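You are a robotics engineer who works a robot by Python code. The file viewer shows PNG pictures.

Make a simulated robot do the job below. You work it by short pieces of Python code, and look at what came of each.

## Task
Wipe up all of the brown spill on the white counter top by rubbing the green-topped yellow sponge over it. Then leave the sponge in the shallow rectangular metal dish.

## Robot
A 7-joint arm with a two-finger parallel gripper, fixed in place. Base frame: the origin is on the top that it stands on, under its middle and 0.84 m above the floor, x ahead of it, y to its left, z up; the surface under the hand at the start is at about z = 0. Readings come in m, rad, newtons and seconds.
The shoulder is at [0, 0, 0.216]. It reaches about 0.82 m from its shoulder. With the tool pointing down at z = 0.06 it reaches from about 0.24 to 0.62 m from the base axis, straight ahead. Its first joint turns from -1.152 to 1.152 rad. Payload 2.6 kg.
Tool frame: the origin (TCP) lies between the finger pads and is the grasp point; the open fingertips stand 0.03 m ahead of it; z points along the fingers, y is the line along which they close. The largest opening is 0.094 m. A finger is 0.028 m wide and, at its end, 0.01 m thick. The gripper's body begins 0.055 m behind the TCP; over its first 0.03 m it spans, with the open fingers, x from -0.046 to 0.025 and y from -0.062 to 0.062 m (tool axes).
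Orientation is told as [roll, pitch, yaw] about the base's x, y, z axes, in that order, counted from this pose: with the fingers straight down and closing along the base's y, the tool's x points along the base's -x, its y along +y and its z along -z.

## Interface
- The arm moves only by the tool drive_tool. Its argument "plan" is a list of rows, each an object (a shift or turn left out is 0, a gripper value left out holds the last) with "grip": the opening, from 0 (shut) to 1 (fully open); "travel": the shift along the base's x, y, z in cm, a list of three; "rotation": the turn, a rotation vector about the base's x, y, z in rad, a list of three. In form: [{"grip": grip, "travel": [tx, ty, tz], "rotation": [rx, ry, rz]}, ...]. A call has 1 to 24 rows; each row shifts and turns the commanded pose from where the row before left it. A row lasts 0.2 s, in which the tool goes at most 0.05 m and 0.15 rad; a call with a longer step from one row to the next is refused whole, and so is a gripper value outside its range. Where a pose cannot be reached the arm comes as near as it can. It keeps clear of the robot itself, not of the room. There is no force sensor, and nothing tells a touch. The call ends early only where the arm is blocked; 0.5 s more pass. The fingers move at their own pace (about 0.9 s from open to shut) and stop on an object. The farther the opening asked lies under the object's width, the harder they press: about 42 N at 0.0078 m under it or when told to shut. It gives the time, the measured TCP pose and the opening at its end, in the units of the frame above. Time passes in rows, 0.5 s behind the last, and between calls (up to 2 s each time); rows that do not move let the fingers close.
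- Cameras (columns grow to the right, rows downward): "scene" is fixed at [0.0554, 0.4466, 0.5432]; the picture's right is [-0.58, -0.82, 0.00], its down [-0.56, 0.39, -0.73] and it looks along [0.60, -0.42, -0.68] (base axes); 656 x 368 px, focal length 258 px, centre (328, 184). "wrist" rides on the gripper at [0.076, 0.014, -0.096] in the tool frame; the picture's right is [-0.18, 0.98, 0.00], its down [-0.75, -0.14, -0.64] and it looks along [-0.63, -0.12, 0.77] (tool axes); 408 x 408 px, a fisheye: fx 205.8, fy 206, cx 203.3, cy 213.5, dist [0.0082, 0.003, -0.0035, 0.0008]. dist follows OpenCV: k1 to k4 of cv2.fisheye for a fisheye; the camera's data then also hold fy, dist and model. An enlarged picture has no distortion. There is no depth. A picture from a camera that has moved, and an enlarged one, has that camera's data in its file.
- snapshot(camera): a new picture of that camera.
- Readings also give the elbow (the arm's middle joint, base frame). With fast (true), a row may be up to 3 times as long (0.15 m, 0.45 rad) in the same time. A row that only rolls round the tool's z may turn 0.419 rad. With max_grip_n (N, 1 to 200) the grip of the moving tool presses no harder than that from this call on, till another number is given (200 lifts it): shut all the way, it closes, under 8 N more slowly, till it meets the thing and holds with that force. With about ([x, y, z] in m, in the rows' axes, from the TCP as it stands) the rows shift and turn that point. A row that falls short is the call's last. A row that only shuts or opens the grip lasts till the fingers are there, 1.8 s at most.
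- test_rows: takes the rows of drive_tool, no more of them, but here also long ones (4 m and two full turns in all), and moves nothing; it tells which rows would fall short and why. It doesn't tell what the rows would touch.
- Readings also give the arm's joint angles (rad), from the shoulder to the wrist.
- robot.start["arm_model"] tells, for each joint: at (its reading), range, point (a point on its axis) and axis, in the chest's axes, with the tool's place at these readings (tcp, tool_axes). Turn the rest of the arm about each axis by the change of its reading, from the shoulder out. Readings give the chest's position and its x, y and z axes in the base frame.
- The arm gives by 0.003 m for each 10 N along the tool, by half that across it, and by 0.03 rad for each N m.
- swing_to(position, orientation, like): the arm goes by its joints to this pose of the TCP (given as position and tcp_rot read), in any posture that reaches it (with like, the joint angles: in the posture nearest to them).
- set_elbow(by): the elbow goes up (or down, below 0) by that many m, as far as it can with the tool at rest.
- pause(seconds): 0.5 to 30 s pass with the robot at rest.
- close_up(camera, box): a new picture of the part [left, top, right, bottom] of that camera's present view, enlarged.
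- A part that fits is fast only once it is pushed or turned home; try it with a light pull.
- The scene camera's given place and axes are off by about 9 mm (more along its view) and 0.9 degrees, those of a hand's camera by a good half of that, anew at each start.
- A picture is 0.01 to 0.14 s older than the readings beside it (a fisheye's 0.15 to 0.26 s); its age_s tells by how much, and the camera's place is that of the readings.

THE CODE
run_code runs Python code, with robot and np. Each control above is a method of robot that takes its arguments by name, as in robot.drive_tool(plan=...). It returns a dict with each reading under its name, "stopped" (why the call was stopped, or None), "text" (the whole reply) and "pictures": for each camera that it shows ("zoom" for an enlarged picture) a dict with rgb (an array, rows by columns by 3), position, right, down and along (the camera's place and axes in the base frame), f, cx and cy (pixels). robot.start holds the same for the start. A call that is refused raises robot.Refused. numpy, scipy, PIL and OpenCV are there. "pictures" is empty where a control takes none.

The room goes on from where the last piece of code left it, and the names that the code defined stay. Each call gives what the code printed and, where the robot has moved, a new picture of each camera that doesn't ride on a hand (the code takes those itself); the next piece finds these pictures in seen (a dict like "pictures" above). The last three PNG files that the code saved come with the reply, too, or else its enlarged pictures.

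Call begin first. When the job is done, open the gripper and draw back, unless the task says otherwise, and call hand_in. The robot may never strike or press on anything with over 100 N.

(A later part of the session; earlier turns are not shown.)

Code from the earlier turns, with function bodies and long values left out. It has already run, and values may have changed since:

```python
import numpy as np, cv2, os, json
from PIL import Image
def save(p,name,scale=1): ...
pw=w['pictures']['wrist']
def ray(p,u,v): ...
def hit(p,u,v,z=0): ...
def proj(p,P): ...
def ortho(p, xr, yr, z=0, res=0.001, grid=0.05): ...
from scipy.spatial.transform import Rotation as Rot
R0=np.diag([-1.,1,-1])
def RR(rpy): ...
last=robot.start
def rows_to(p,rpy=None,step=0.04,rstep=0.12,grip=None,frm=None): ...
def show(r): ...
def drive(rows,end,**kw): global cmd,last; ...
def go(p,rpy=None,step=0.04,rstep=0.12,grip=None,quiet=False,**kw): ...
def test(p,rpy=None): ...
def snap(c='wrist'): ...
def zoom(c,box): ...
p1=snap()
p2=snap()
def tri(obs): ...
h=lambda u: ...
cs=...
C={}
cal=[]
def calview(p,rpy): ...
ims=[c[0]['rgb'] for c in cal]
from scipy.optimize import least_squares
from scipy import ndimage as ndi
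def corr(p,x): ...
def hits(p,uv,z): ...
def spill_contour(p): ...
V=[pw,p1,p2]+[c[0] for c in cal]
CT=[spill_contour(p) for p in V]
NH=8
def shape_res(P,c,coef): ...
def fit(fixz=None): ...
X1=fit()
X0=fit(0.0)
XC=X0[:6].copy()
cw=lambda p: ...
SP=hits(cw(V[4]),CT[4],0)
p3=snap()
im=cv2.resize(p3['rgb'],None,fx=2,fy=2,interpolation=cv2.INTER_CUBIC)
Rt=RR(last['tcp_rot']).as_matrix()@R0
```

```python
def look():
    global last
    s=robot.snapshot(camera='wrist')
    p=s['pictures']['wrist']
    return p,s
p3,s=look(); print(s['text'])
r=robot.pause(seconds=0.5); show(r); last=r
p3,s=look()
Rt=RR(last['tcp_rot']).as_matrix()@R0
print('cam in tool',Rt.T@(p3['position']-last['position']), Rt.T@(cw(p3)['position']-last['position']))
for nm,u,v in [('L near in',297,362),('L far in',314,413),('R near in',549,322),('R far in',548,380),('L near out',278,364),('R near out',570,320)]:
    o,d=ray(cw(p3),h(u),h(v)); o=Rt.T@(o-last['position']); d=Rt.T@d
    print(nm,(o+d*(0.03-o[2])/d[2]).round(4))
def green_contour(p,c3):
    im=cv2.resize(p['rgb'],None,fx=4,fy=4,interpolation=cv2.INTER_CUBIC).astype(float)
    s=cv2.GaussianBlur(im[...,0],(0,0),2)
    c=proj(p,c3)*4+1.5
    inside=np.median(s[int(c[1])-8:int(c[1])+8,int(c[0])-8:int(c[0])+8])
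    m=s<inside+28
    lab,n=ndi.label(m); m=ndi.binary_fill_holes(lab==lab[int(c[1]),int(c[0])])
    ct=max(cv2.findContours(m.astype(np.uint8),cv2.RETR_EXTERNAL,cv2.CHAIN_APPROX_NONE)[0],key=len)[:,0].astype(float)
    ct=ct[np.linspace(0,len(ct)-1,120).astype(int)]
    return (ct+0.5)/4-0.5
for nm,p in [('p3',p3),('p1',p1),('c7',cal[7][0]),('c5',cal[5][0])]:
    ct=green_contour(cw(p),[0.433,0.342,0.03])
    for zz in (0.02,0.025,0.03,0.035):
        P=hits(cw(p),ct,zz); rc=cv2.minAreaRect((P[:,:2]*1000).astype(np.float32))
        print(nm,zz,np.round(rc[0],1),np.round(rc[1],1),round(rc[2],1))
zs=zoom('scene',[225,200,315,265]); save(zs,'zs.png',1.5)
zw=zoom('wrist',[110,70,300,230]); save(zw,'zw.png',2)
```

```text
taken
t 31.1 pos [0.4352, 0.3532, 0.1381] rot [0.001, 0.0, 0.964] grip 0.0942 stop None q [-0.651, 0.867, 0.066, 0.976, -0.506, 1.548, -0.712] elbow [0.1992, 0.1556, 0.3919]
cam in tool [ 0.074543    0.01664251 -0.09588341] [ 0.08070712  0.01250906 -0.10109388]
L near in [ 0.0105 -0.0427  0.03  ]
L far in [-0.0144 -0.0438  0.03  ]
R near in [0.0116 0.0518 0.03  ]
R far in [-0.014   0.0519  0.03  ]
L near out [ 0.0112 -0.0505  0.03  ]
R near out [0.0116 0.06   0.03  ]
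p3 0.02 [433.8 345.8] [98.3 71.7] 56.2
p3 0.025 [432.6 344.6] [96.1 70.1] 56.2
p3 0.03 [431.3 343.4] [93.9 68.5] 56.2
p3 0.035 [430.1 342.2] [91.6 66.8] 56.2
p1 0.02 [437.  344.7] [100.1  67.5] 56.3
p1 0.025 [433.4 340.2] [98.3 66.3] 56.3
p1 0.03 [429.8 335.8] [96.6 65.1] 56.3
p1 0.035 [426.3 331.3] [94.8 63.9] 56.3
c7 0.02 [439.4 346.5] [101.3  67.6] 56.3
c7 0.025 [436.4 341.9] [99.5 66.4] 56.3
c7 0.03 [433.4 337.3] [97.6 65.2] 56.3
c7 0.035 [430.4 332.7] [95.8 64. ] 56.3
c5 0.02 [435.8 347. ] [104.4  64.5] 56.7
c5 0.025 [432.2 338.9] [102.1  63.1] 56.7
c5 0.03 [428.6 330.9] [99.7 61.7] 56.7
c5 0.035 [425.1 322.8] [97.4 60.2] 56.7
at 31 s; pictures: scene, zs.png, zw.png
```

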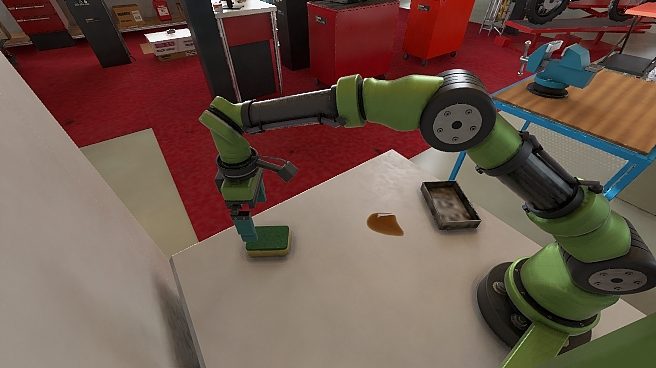

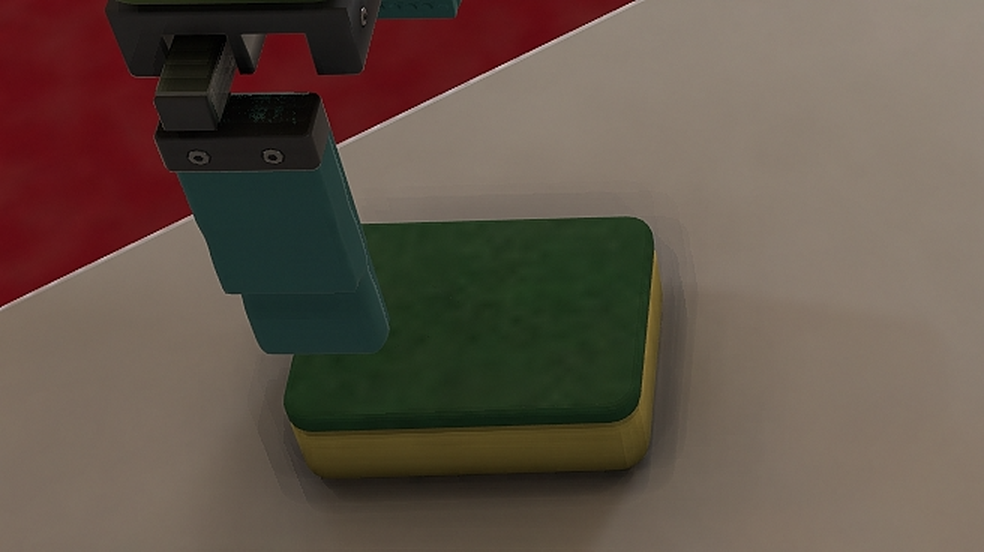

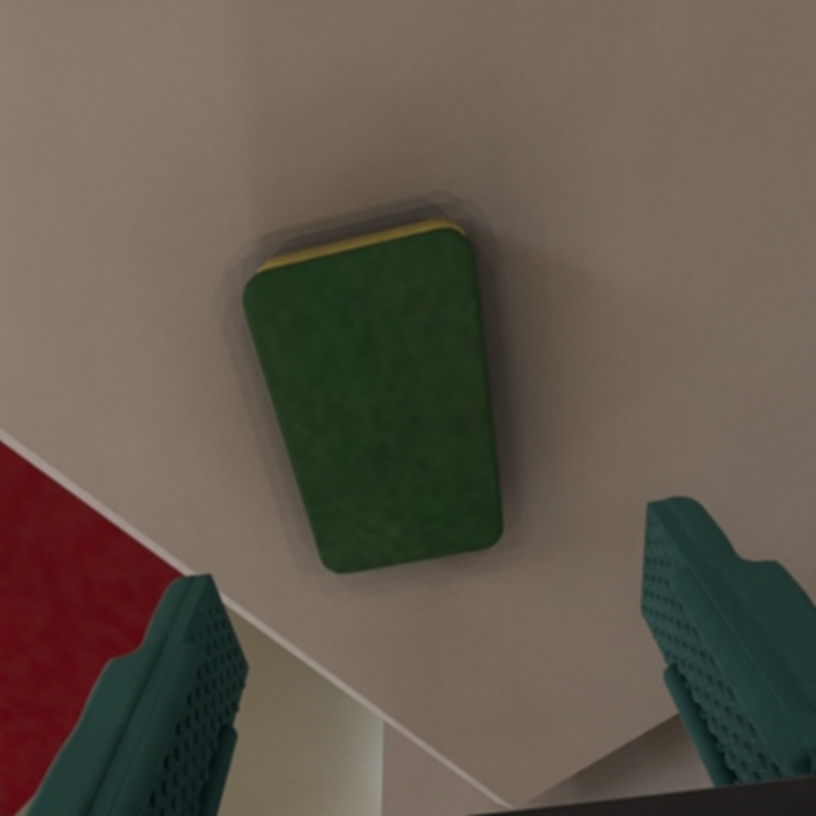

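```python
for pic,pos,rot in [(pw,robot.start['position'],robot.start['tcp_rot'])]+cal+[(p3,last['position'],last['tcp_rot'])]:
    Rt=RR(rot).as_matrix()@R0
    print(np.round(rot,2),(Rt.T@(pic['position']-pos)).round(4),(Rt.T@pic['right']).round(3),(Rt.T@pic['along']).round(3))
for i in range(3):
    r=robot.pause(seconds=0.5); p,s=look(); print(r['position'],r['tcp_rot'],p['position'],p['along'])
```

```text
[ 0.  0. -0.] [ 0.0766  0.0167 -0.0951] [-0.183  0.983  0.001] [-0.631 -0.118  0.767]
[-0.  -0.  -0.9] [ 0.0771  0.0168 -0.0959] [-0.186  0.983  0.   ] [-0.63  -0.119  0.768]
[-0. -0.  0.] [ 0.0758  0.0137 -0.0953] [-0.186  0.982 -0.001] [-0.631 -0.119  0.767]
[-0.  0.  1.] [ 0.0741  0.0141 -0.0964] [-0.183  0.983  0.001] [-0.632 -0.118  0.766]
[0.  0.  1.8] [ 0.0755  0.0132 -0.0962] [-0.184  0.983  0.002] [-0.633 -0.12   0.765]
[-0.45 -0.    0.3 ] [ 0.0741  0.0148 -0.096 ] [-0.182  0.983  0.001] [-0.631 -0.117  0.767]
[ 0.45 -0.    0.  ] [ 0.0778  0.0151 -0.0952] [-0.185  0.983  0.001] [-0.63  -0.119  0.768]
[0.   0.44 0.  ] [ 0.0762  0.0169 -0.0945] [-0.184  0.983  0.001] [-0.631 -0.118  0.767]
[ 0.   -0.25  0.  ] [ 0.0763  0.0159 -0.0956] [-0.184  0.983 -0.001] [-0.63  -0.117  0.767]
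[ 0.  -0.   0.4] [ 0.0767  0.0158 -0.0956] [-0.183  0.983  0.   ] [-0.63  -0.117  0.768]
[0.   0.   0.96] [ 0.0745  0.0166 -0.0959] [-0.183  0.983 -0.001] [-0.632 -0.117  0.766]
[0.4352, 0.3532, 0.1381] [0.001, 0.0, 0.964] [0.3791 0.3014 0.234 ] [ 0.4555  0.4527 -0.7665]
[0.4352, 0.3532, 0.1381] [0.001, 0.0, 0.964] [0.3791 0.3014 0.234 ] [ 0.4555  0.4527 -0.7665]
[0.4352, 0.3532, 0.1381] [0.001, 0.0, 0.964] [0.3791 0.3014 0.234 ] [ 0.4555  0.4527 -0.7665]
at 33 s; pictures: scene
```

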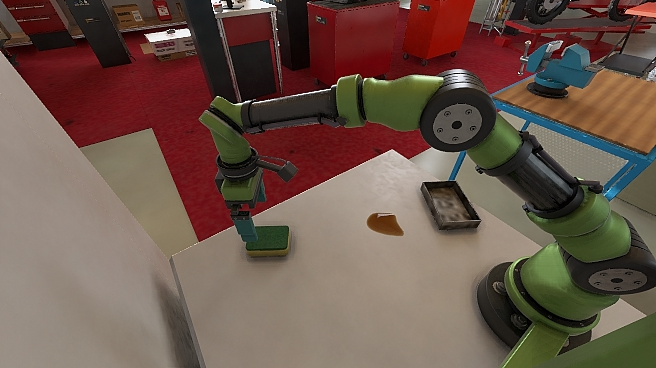

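```python
go([0.4325,0.3425,0.075],[0,0,0.981],step=0.025)
r=robot.pause(seconds=0.6); show(r); last=r
p4,s=look(); save(p4,'w1.png',2)
ct=green_contour(cw(p4),[0.433,0.342,0.03])
for zz in (0.02,0.025,0.03,0.035):
    P=hits(cw(p4),ct,zz); rc=cv2.minAreaRect((P[:,:2]*1000).astype(np.float32))
    print(zz,np.round(rc[0],1),np.round(rc[1],1),round(rc[2],1))
zs=zoom('scene',[215,190,325,265]); save(zs,'zs.png',1.5)
```

```text
t 33.7 pos [0.4312, 0.343, 0.0736] rot [0.003, 0.002, 0.98] grip 0.0942 stop None q [-0.625, 0.908, 0.086, 1.121, -0.443, 1.319, -0.641] elbow [0.2099, 0.156, 0.3841]
t 34.3 pos [0.4312, 0.3428, 0.0745] rot [0.003, 0.002, 0.98] grip 0.0942 stop None q [-0.627, 0.906, 0.086, 1.119, -0.443, 1.321, -0.641] elbow [0.2099, 0.156, 0.3841]
0.02 [435.5 346.3] [102.   73.3] 55.7
0.025 [433.7 344.2] [98.7 71. ] 55.7
0.03 [431.8 342.2] [95.5 68.7] 55.7
0.035 [430.  340.1] [92.3 66.4] 55.7
at 34 s; pictures: scene, w1.png, zs.png
```

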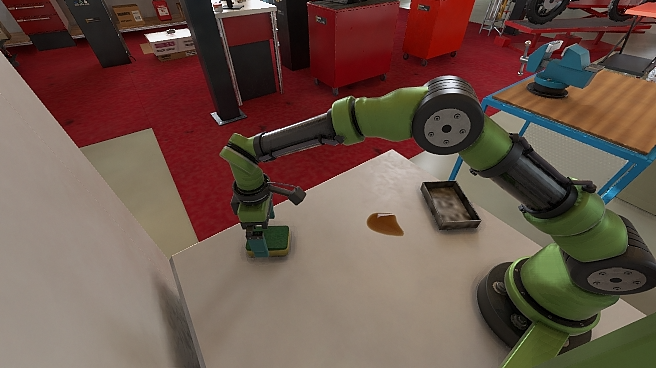

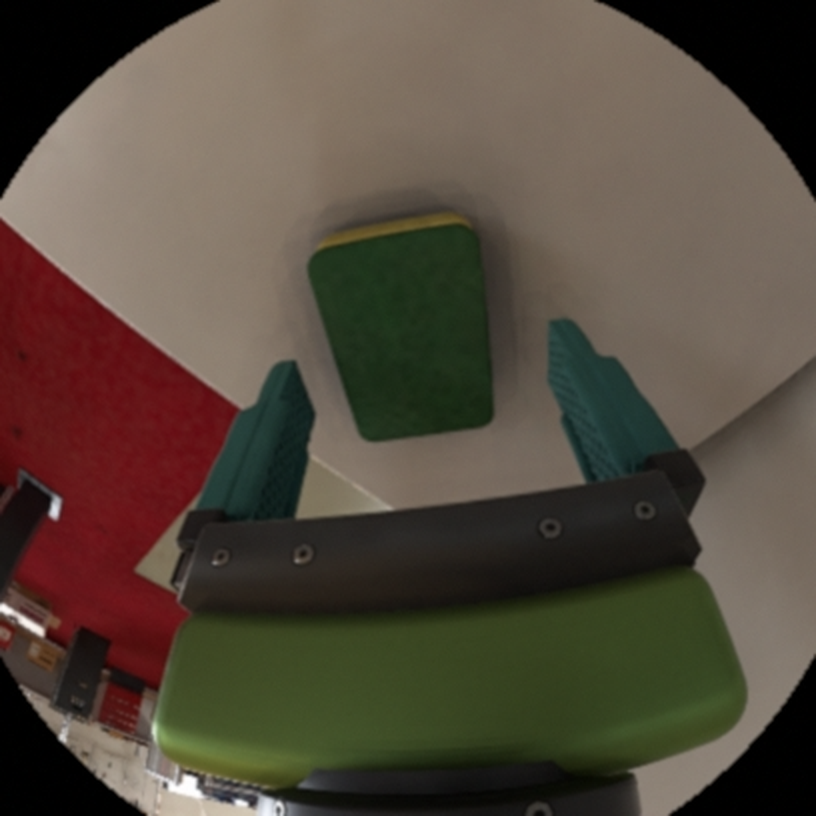

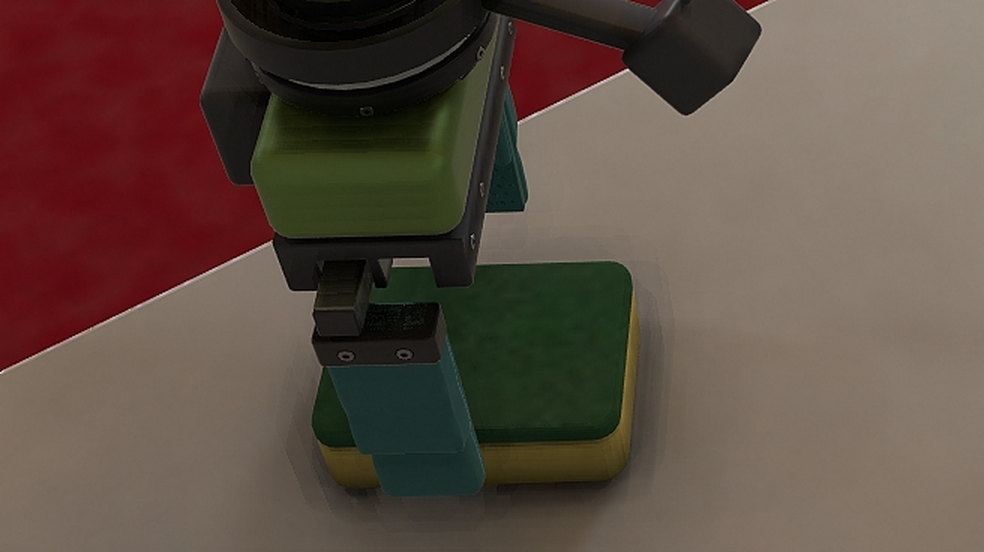

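```python
go([0.4335,0.3405,0.044],[0,0,0.976],step=0.012)
r=robot.pause(seconds=0.6); show(r); last=r
p5,s=look(); save(p5,'w1.png',2)
zs=zoom('scene',[220,200,315,265]); save(zs,'zs.png',1.5)
```

```text
t 35.3 pos [0.4332, 0.3416, 0.0437] rot [0.003, 0.002, 0.98] grip 0.0942 stop None q [-0.62, 0.955, 0.089, 1.138, -0.424, 1.239, -0.613] elbow [0.2194, 0.1597, 0.3715]
t 35.9 pos [0.4327, 0.3416, 0.044] rot [0.003, 0.002, 0.98] grip 0.0942 stop None q [-0.62, 0.953, 0.089, 1.141, -0.424, 1.237, -0.611] elbow [0.2172, 0.1606, 0.3737]
at 36 s; pictures: scene, w1.png, zs.png
```

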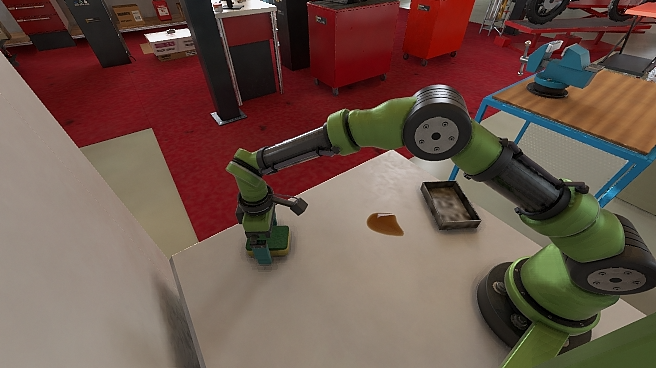

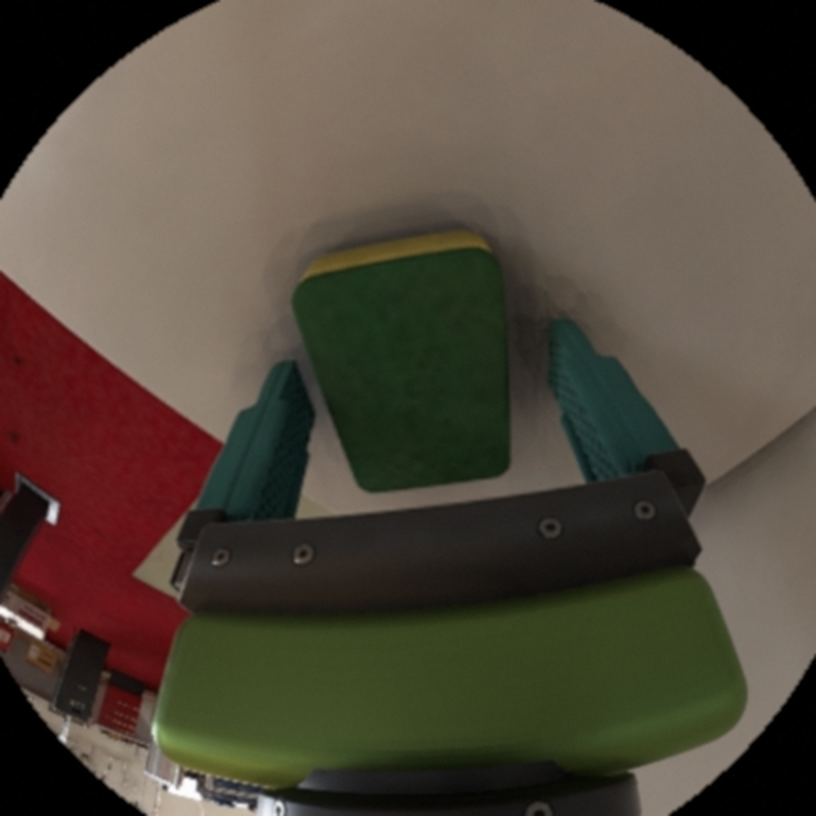

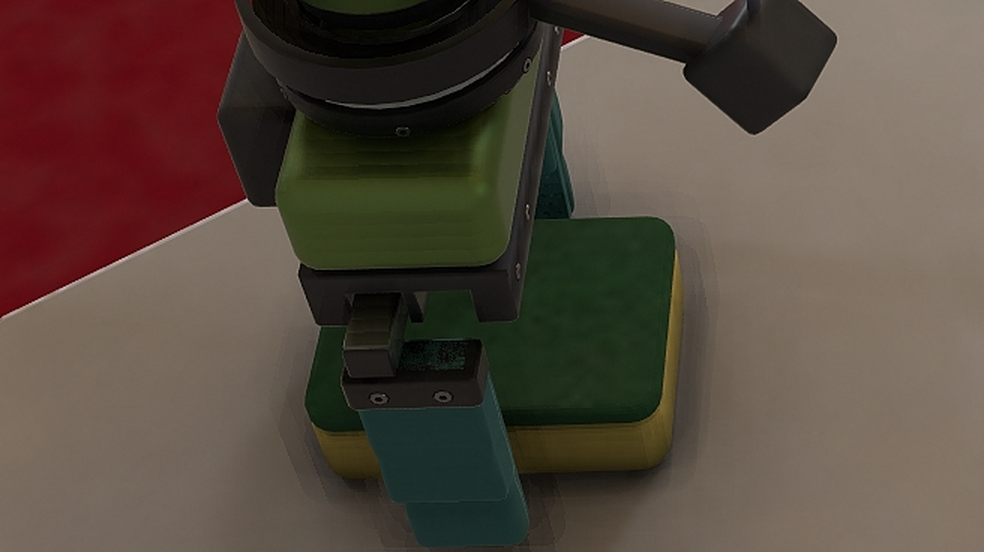

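```python
go([0.4355,0.339,0.043],[0,0,0.976],step=0.012)
r=robot.drive_tool(plan=[{'grip':0.0},{},{}],max_grip_n=25); show(r); last=r
r=robot.pause(seconds=0.6); show(r); last=r
p6,s=look(); save(p6,'w1.png',2)
zs=zoom('scene',[220,200,315,265]); save(zs,'zs.png',1.5)
```

```text
t 36.4 pos [0.4338, 0.3396, 0.0422] rot [0.003, 0.001, 0.98] grip 0.0942 stop None q [-0.616, 0.956, 0.089, 1.136, -0.424, 1.239, -0.616] elbow [0.2176, 0.1571, 0.3719]
t 40.1 pos [0.4348, 0.34, 0.0455] rot [0.002, 0.001, 0.98] grip 0.0264 stop None q [-0.618, 0.956, 0.087, 1.131, -0.428, 1.244, -0.618] elbow [0.2176, 0.1571, 0.3719]
t 40.7 pos [0.4346, 0.3396, 0.0458] rot [0.0, -0.002, 0.979] grip 0.0249 stop None q [-0.616, 0.953, 0.087, 1.136, -0.426, 1.239, -0.616] elbow [0.2209, 0.1565, 0.3721]
at 41 s; pictures: scene, w1.png, zs.png
```

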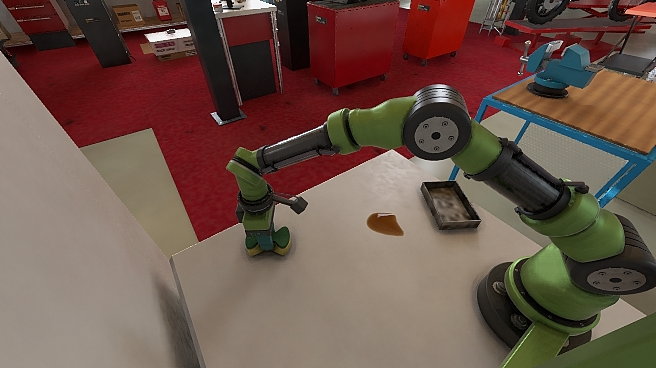

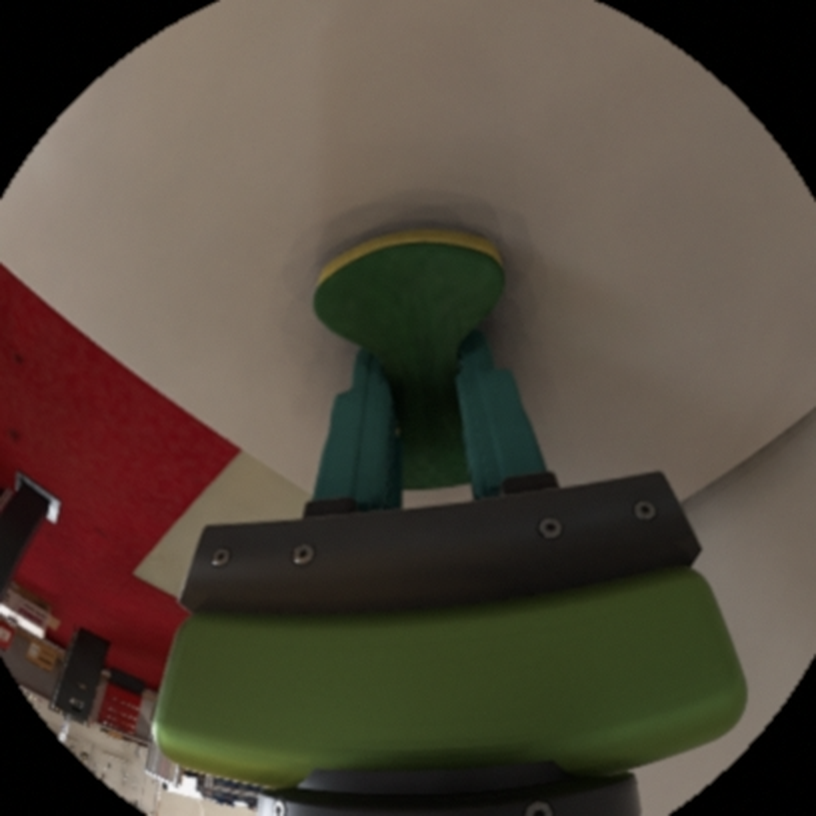

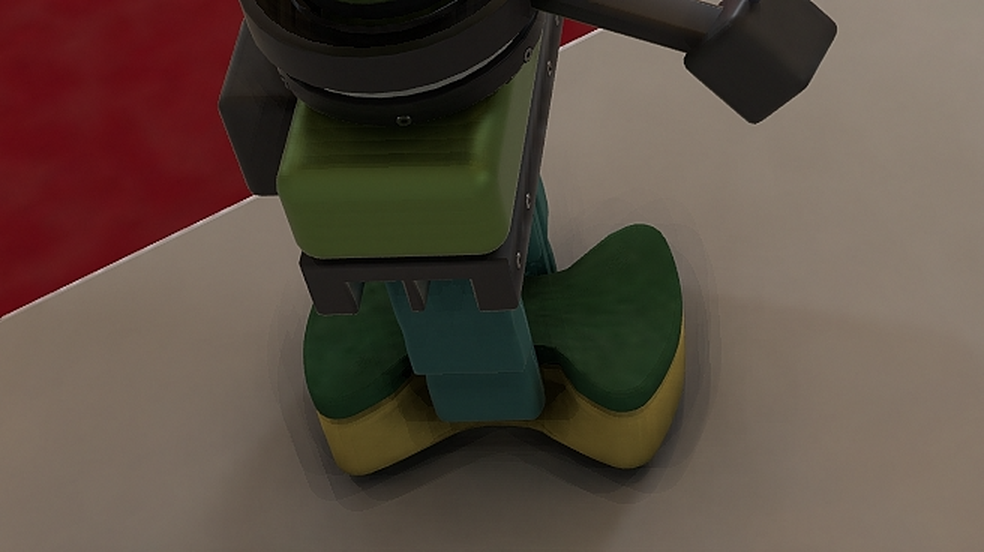

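```python
r=robot.drive_tool(plan=[{'grip':0.45},{},{'grip':0.6},{},{'grip':0.75},{},{'grip':0.9},{}]); show(r); last=r
r=robot.pause(seconds=1.0); show(r); last=r
p6,s=look(); save(p6,'w1.png',2)
zs=zoom('scene',[220,200,315,265]); save(zs,'zs.png',1.5)
```

```text
t 43.8 pos [0.4351, 0.3397, 0.042] rot [0.0, 0.0, 0.979] grip 0.0846 stop None q [-0.616, 0.956, 0.087, 1.138, -0.424, 1.236, -0.614] elbow [0.2201, 0.1566, 0.3705]
t 44.8 pos [0.4351, 0.3397, 0.042] rot [0.0, 0.0, 0.979] grip 0.0846 stop None q [-0.616, 0.956, 0.087, 1.138, -0.424, 1.236, -0.614] elbow [0.2201, 0.1566, 0.3705]
at 45 s; pictures: scene, w1.png, zs.png
```

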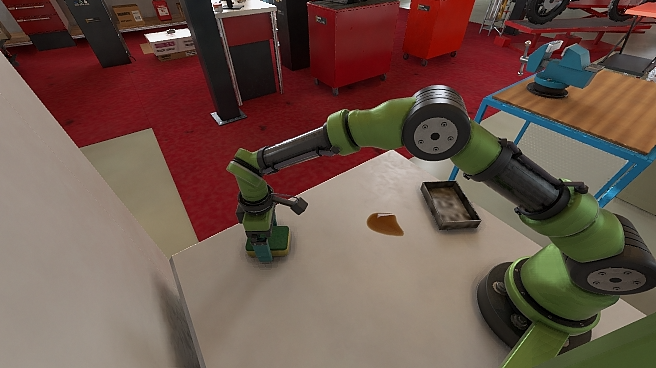

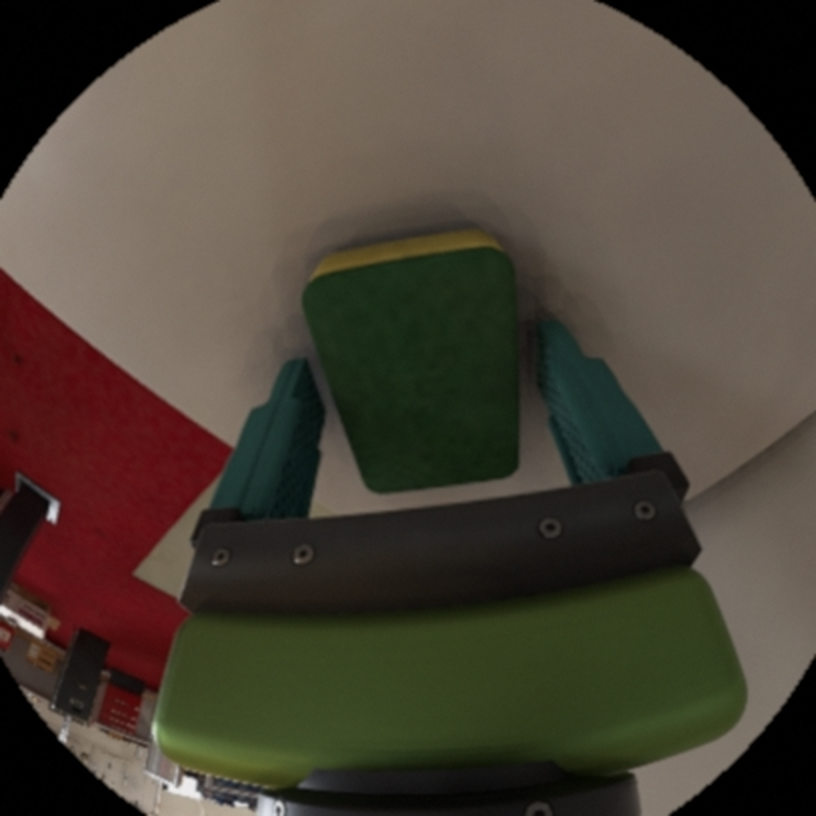

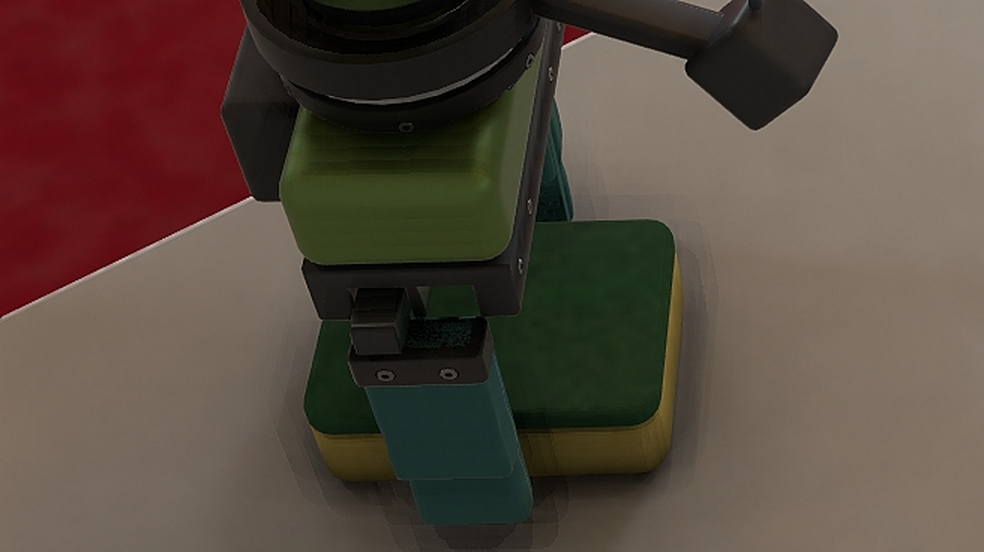

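```python
r=robot.drive_tool(plan=[{'grip':0.7},{'grip':0.6},{'grip':0.53},{}]); show(r); last=r
r=robot.pause(seconds=0.6); show(r); last=r
zs=zoom('scene',[220,200,315,265]); save(zs,'zs.png',1.5)
go([0.4355,0.339,0.10],step=0.015)
r=robot.pause(seconds=0.6); show(r); last=r
p7,s=look(); save(p7,'w1.png',2)
zs=zoom('scene',[215,185,310,250]); save(zs,'zs2.png',1.5)
```

```text
t 47.2 pos [0.4352, 0.3398, 0.0424] rot [0.0, -0.002, 0.979] grip 0.0502 stop None q [-0.616, 0.955, 0.089, 1.138, -0.424, 1.236, -0.614] elbow [0.2201, 0.1566, 0.3705]
t 47.8 pos [0.4352, 0.3398, 0.0423] rot [0.0, -0.002, 0.979] grip 0.0502 stop None q [-0.616, 0.956, 0.089, 1.138, -0.424, 1.236, -0.614] elbow [0.2201, 0.1566, 0.3705]
t 49.1 pos [0.4345, 0.3396, 0.0979] rot [-0.002, -0.002, 0.979] grip 0.0502 stop None q [-0.621, 0.871, 0.084, 1.105, -0.461, 1.379, -0.67] elbow [0.2061, 0.1484, 0.393]
t 49.7 pos [0.4349, 0.3394, 0.0976] rot [0.0, 0.0, 0.979] grip 0.0502 stop None q [-0.62, 0.871, 0.084, 1.103, -0.461, 1.381, -0.672] elbow [0.2045, 0.1511, 0.3938]
at 50 s; pictures: scene, zs.png, w1.png, zs2.png
```

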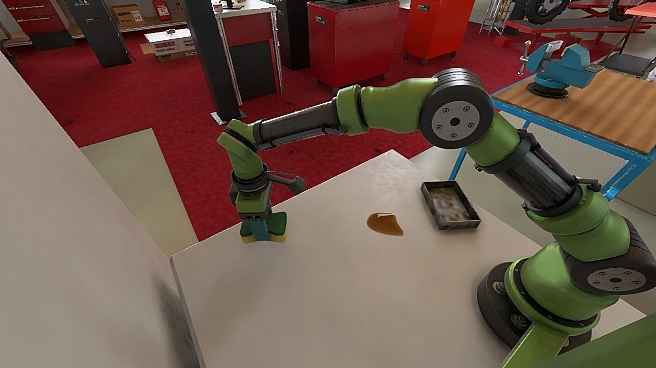

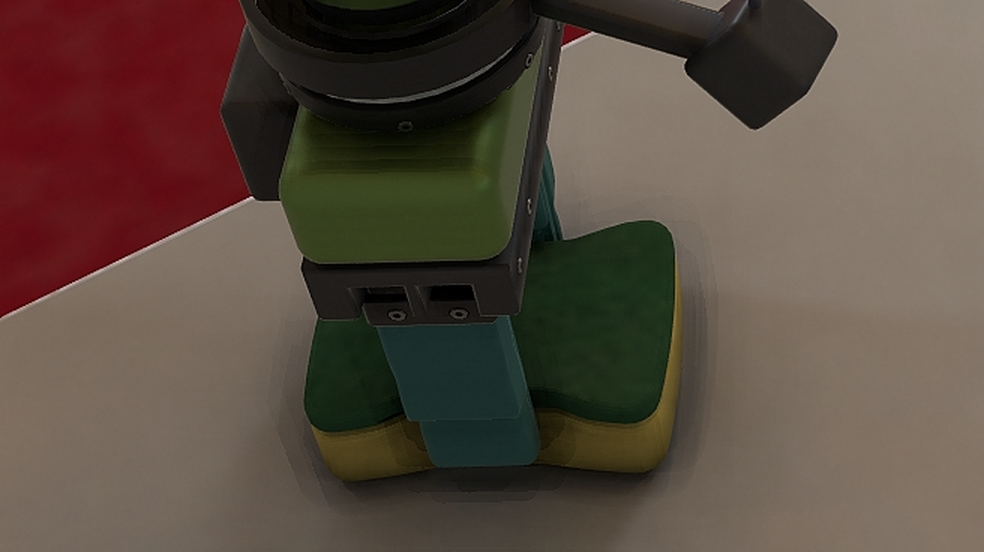

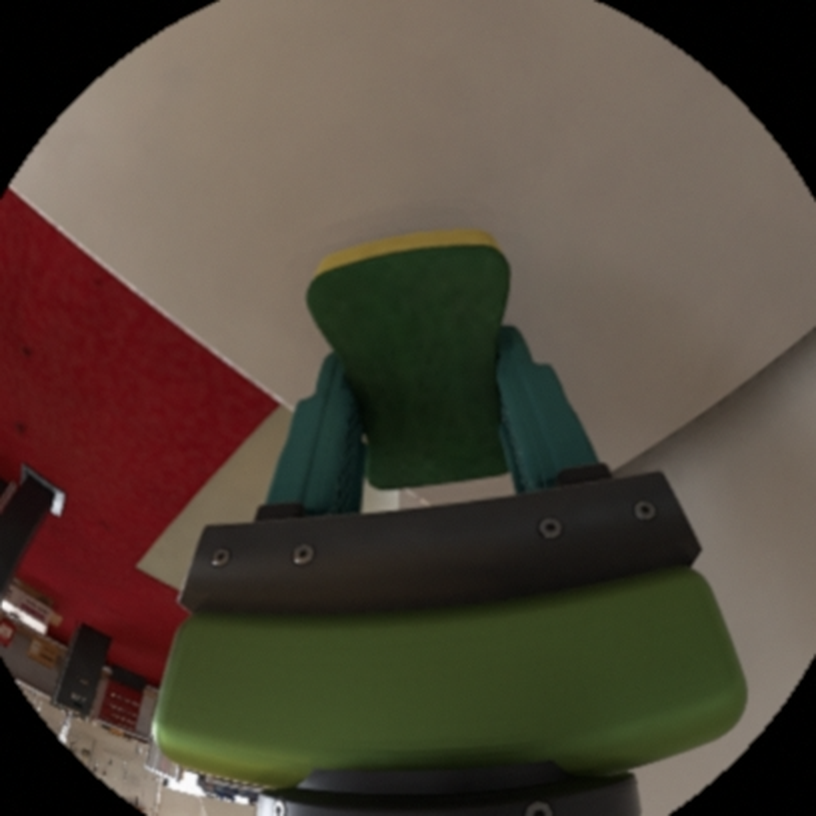

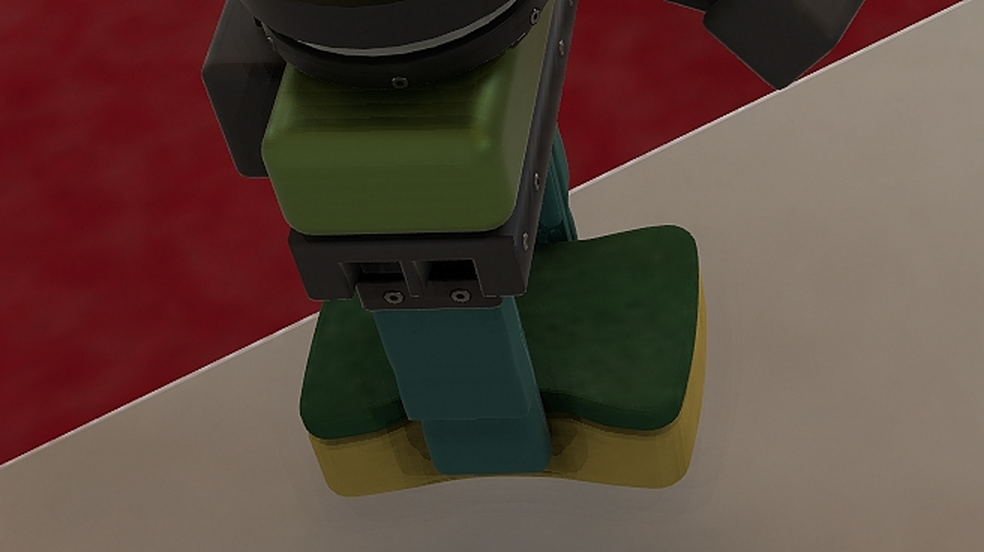

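```python
dl=(C['far_right']-C['near_right'])[:2]; ds=(C['far_left']-C['far_right'])[:2]
print(np.arctan2(dl[1],dl[0]),np.arctan2(ds[1],ds[0])-np.pi/2)
YAW=-0.553
eu=np.array([np.cos(YAW),np.sin(YAW),0]); ev=np.array([-np.sin(YAW),np.cos(YAW),0])
def UV(u,v,z): return u*eu+v*ev+np.array([0,0,z])
print('spill u',(SP@eu).min(),(SP@eu).max(),'v',(SP@ev).min(),(SP@ev).max())
for k,X in C.items(): print(k,X@eu,X@ev)
uc=((SP@eu).min()+(SP@eu).max())/2
go([0.40,0.27,0.12],[0,0,0.6])
test(UV(uc,0.155,0.09),[0,0,YAW])
go(UV(uc,0.155,0.09),[0,0,YAW],step=0.03)
r=robot.pause(seconds=0.6); show(r); last=r
p7,s=look(); save(p7,'w1.png',2)
zs=zoom('scene',[345,160,485,250]); save(zs,'zs2.png',1.5)
```

```text
-0.5451670291891036 -0.5621386006683133
spill u 0.1939688089210461 0.2719984994880605 v 0.18555596687732404 0.27162164366596137
near_left 0.20556887271486468 0.0905627983812255
near_right 0.2085284175649145 -0.003983011376544041
far_right 0.35157109210622284 -0.002862539366374402
far_left 0.3524307030459198 0.09119858015365175
t 50.8 pos [0.3993, 0.2705, 0.1203] rot [-0.002, -0.001, 0.6] grip 0.0502 stop None q [-0.588, 0.613, 0.014, 1.489, -0.347, 1.22, -0.332] elbow [0.1671, 0.1123, 0.4558]
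every row is in reach
t 53.2 pos [0.2787, 0.0115, 0.0894] rot [0.002, -0.004, -0.555] grip 0.0502 stop None q [-0.351, 0.141, -0.326, 2.358, -0.12, 0.754, 0.325] elbow [0.0664, 0.0162, 0.5176]
t 53.8 pos [0.2789, 0.0113, 0.0896] rot [0.0, -0.001, -0.552] grip 0.0502 stop None q [-0.354, 0.143, -0.326, 2.354, -0.124, 0.757, 0.328] elbow [0.0664, 0.0162, 0.5176]
at 54 s; pictures: scene, w1.png, zs2.png
```

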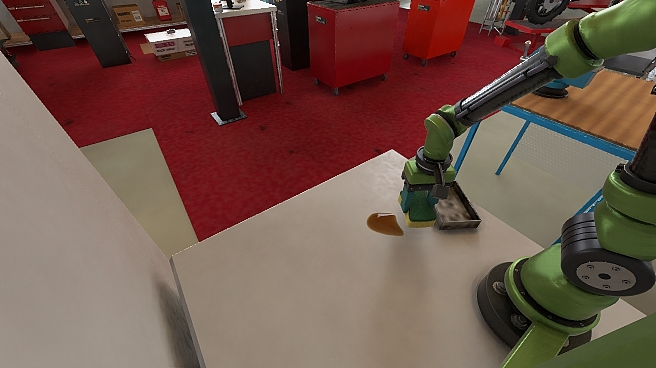

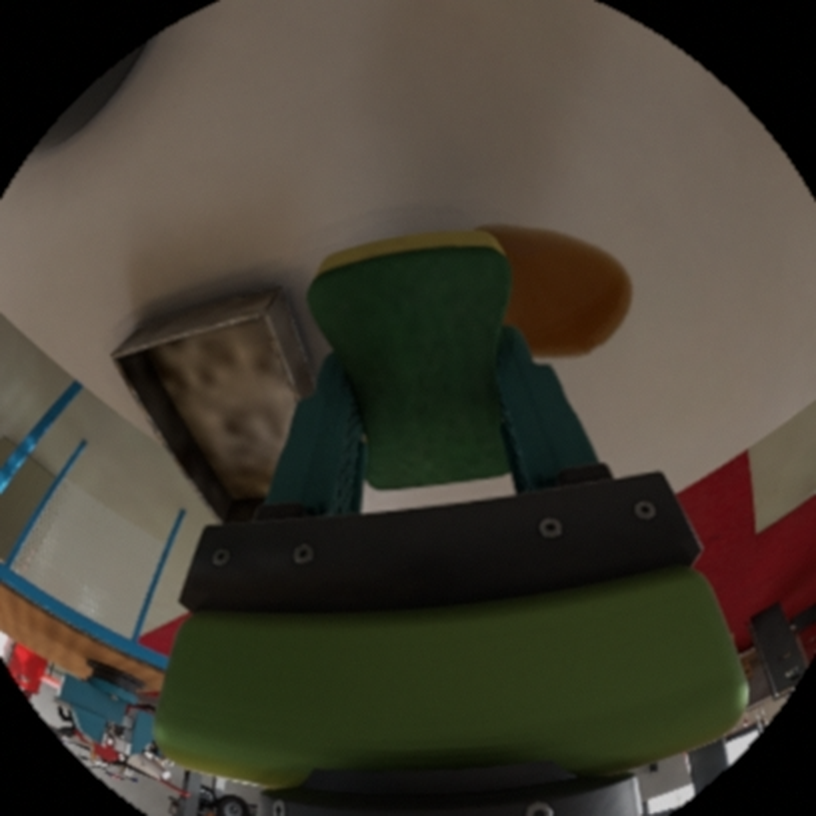

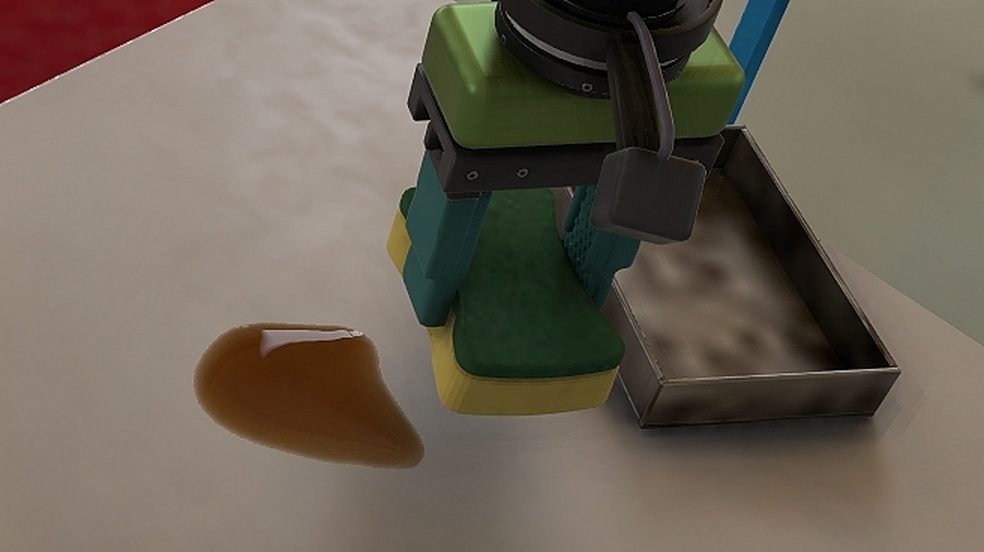

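```python
go(UV(uc,0.155,0.05),step=0.015)
go(UV(uc,0.155,0.0385),step=0.004)
zs=zoom('scene',[345,175,465,255]); save(zs,'zs.png',1.5)
go(UV(uc,0.205,0.0385),step=0.005)
p7,s=look(); save(p7,'w1.png',2)
zs=zoom('scene',[345,175,465,255]); save(zs,'zs2.png',1.5)
```

```text
t 54.8 pos [0.2782, 0.01, 0.0488] rot [-0.003, -0.001, -0.55] grip 0.0502 stop None q [-0.353, 0.276, -0.337, 2.384, 0.031, 0.585, 0.269] elbow [0.1065, 0.0299, 0.5085]
t 55.8 pos [0.2793, 0.0109, 0.0402] rot [-0.001, 0.0, -0.551] grip 0.0504 stop None q [-0.337, 0.307, -0.319, 2.384, 0.066, 0.548, 0.258] elbow [0.115, 0.0303, 0.5011]
t 58.2 pos [0.3051, 0.0525, 0.0397] rot [-0.007, -0.001, -0.553] grip 0.0504 stop None q [-0.445, 0.374, -0.3, 2.276, 0.052, 0.604, 0.382] elbow [0.1278, 0.0489, 0.4982]
at 58 s; pictures: scene, zs.png, w1.png, zs2.png
```

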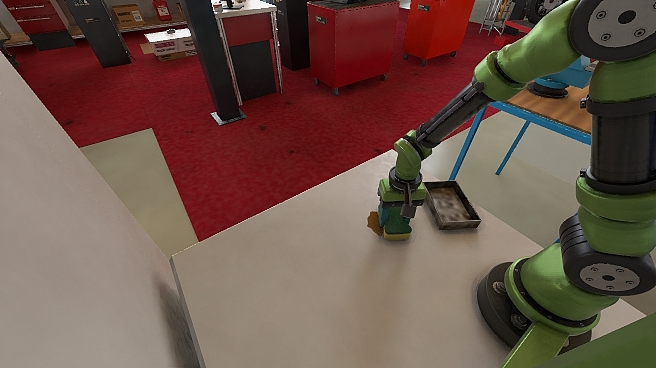

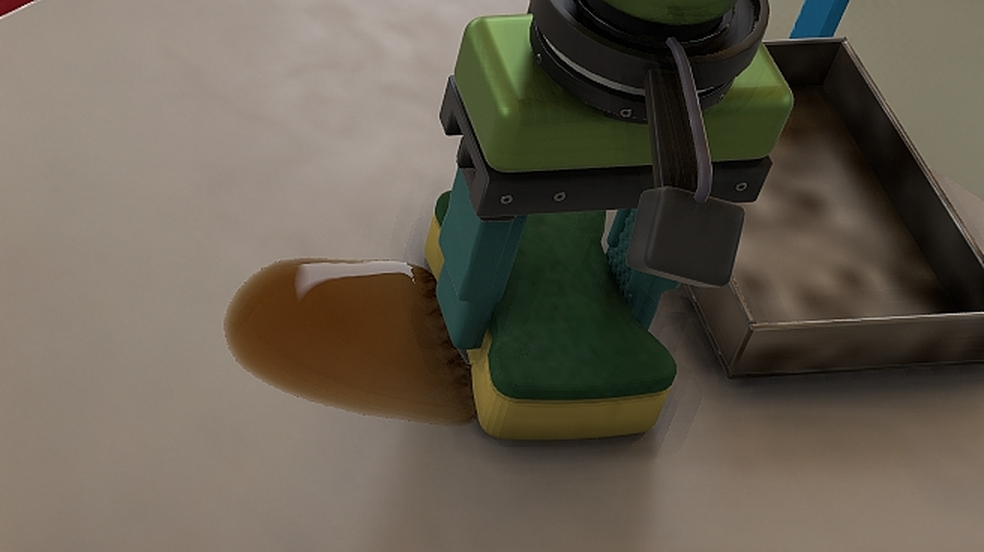

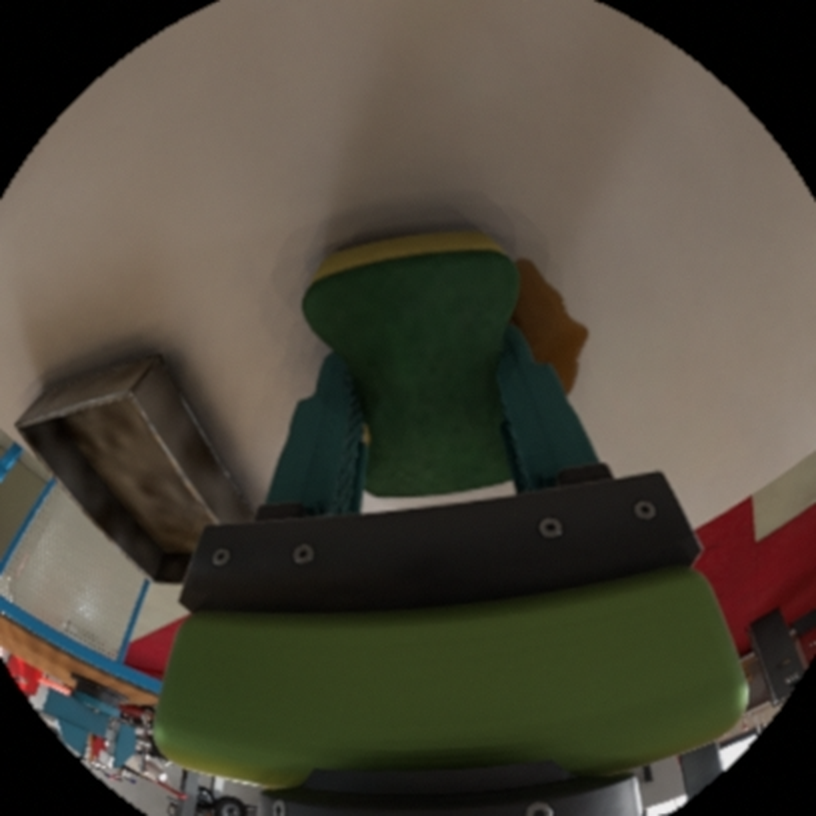

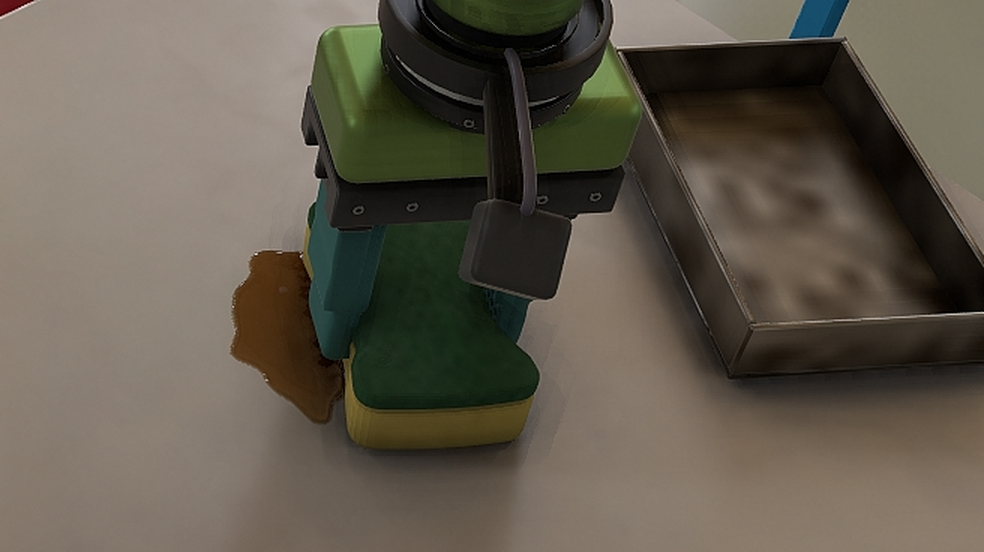

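```python
r=robot.pause(seconds=2); 
zs=zoom('scene',[330,175,450,255]); save(zs,'zs.png',1.5)
go(UV(uc,0.25,0.0385),step=0.002)
r=robot.pause(seconds=1); 
p7,s=look(); save(p7,'w1.png',2)
zs=zoom('scene',[330,175,450,255]); save(zs,'zs2.png',1.5)
```

```text
t 65.1 pos [0.3275, 0.0914, 0.0394] rot [-0.001, -0.001, -0.554] grip 0.0504 stop None q [-0.52, 0.435, -0.281, 2.161, 0.045, 0.661, 0.464] elbow [0.139, 0.0697, 0.4882]
at 66 s; pictures: scene, zs.png, w1.png, zs2.png
```

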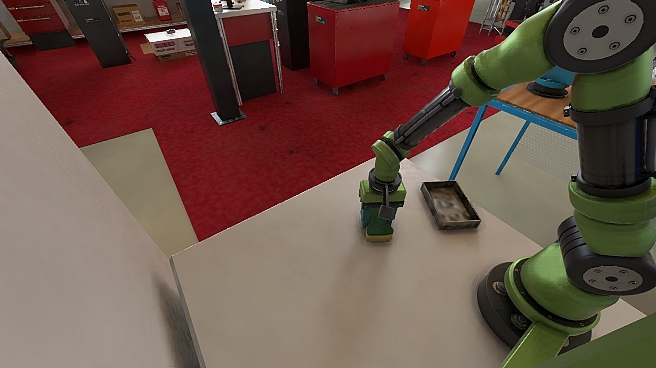

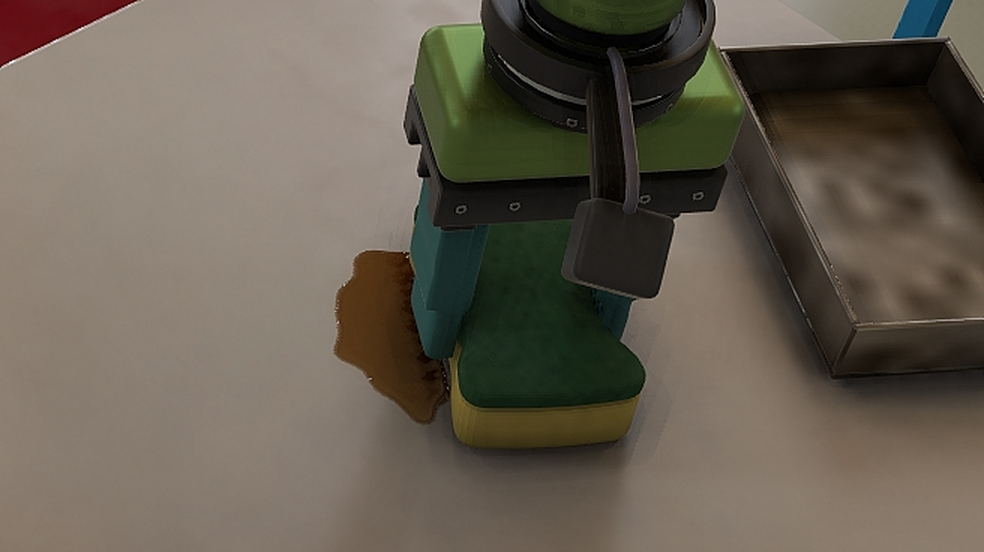

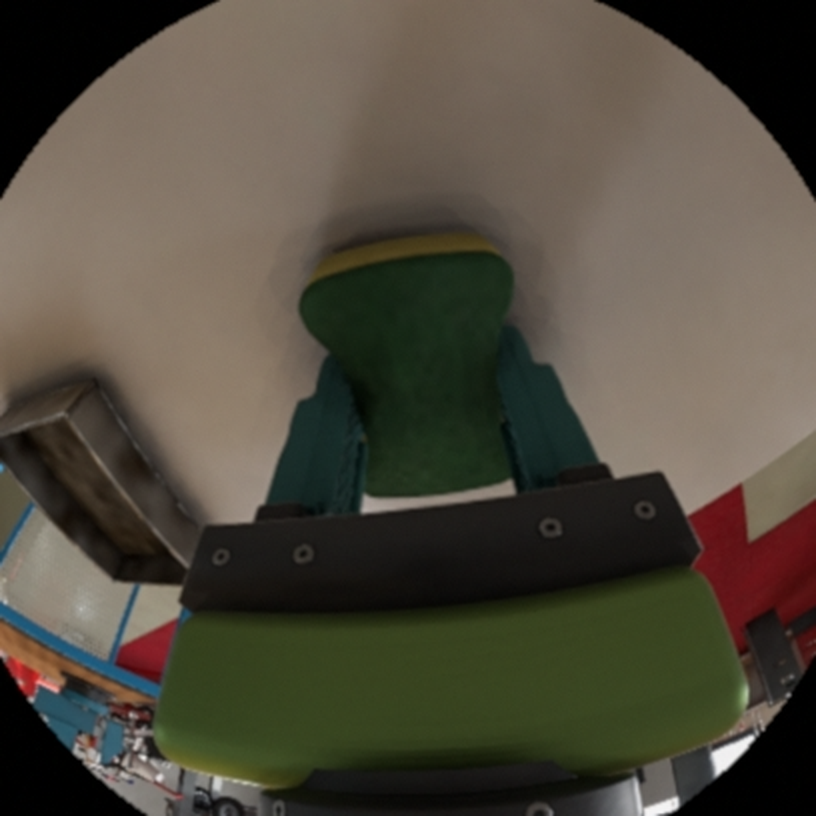

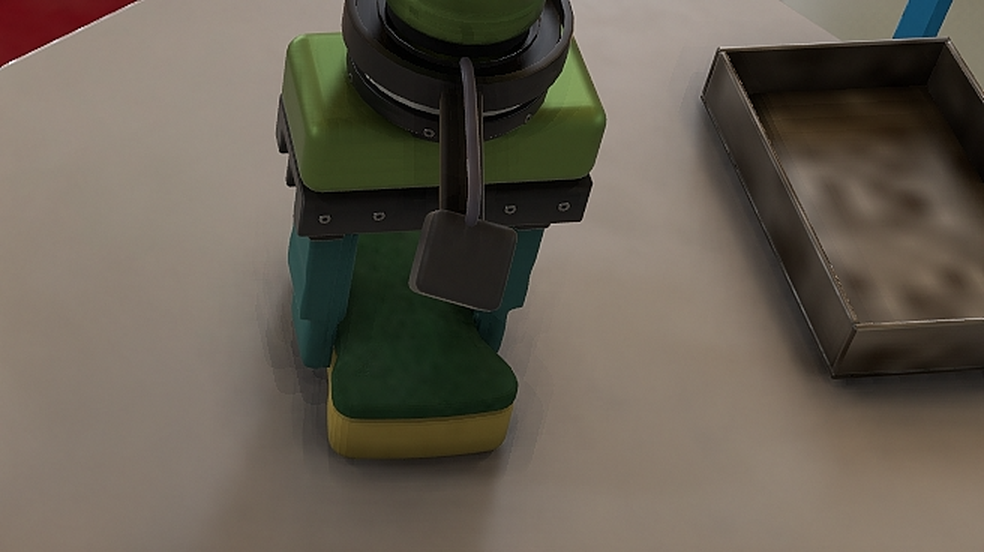

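```python
go(UV(uc,0.32,0.0385),step=0.003)
go(UV(uc,0.32,0.09),step=0.012)
go([0.40,0.22,0.13],[0,0,0.3],step=0.03)
r=robot.pause(seconds=0.6); show(r); last=r
p7,s=look(); save(p7,'w1.png',2)
zsp1=zoom('scene',[330,190,440,252]); save(zsp1,'zs2.png',1.5)
zs=zoom('scene',[285,170,375,230]); save(zs,'zs.png',1.5)
```

```text
t 71.4 pos [0.366, 0.1514, 0.0388] rot [-0.001, 0.0, -0.552] grip 0.0504 stop None q [-0.611, 0.555, -0.264, 1.944, 0.019, 0.778, 0.56] elbow [0.1554, 0.0999, 0.465]
t 72.8 pos [0.3647, 0.1529, 0.0903] rot [0.003, -0.002, -0.553] grip 0.0505 stop None q [-0.641, 0.44, -0.293, 1.92, -0.073, 0.935, 0.555] elbow [0.128, 0.0855, 0.4838]
t 74.8 pos [0.3981, 0.2231, 0.1313] rot [-0.003, 0.002, 0.304] grip 0.0505 stop None q [-0.572, 0.522, -0.086, 1.606, -0.279, 1.194, -0.161] elbow [0.1527, 0.0937, 0.4689]
t 75.4 pos [0.3978, 0.223, 0.131] rot [0.001, 0.0, 0.301] grip 0.0505 stop None q [-0.572, 0.522, -0.086, 1.607, -0.278, 1.192, -0.157] elbow [0.1517, 0.0953, 0.4722]
at 75 s; pictures: scene, w1.png, zs2.png, zs.png
```

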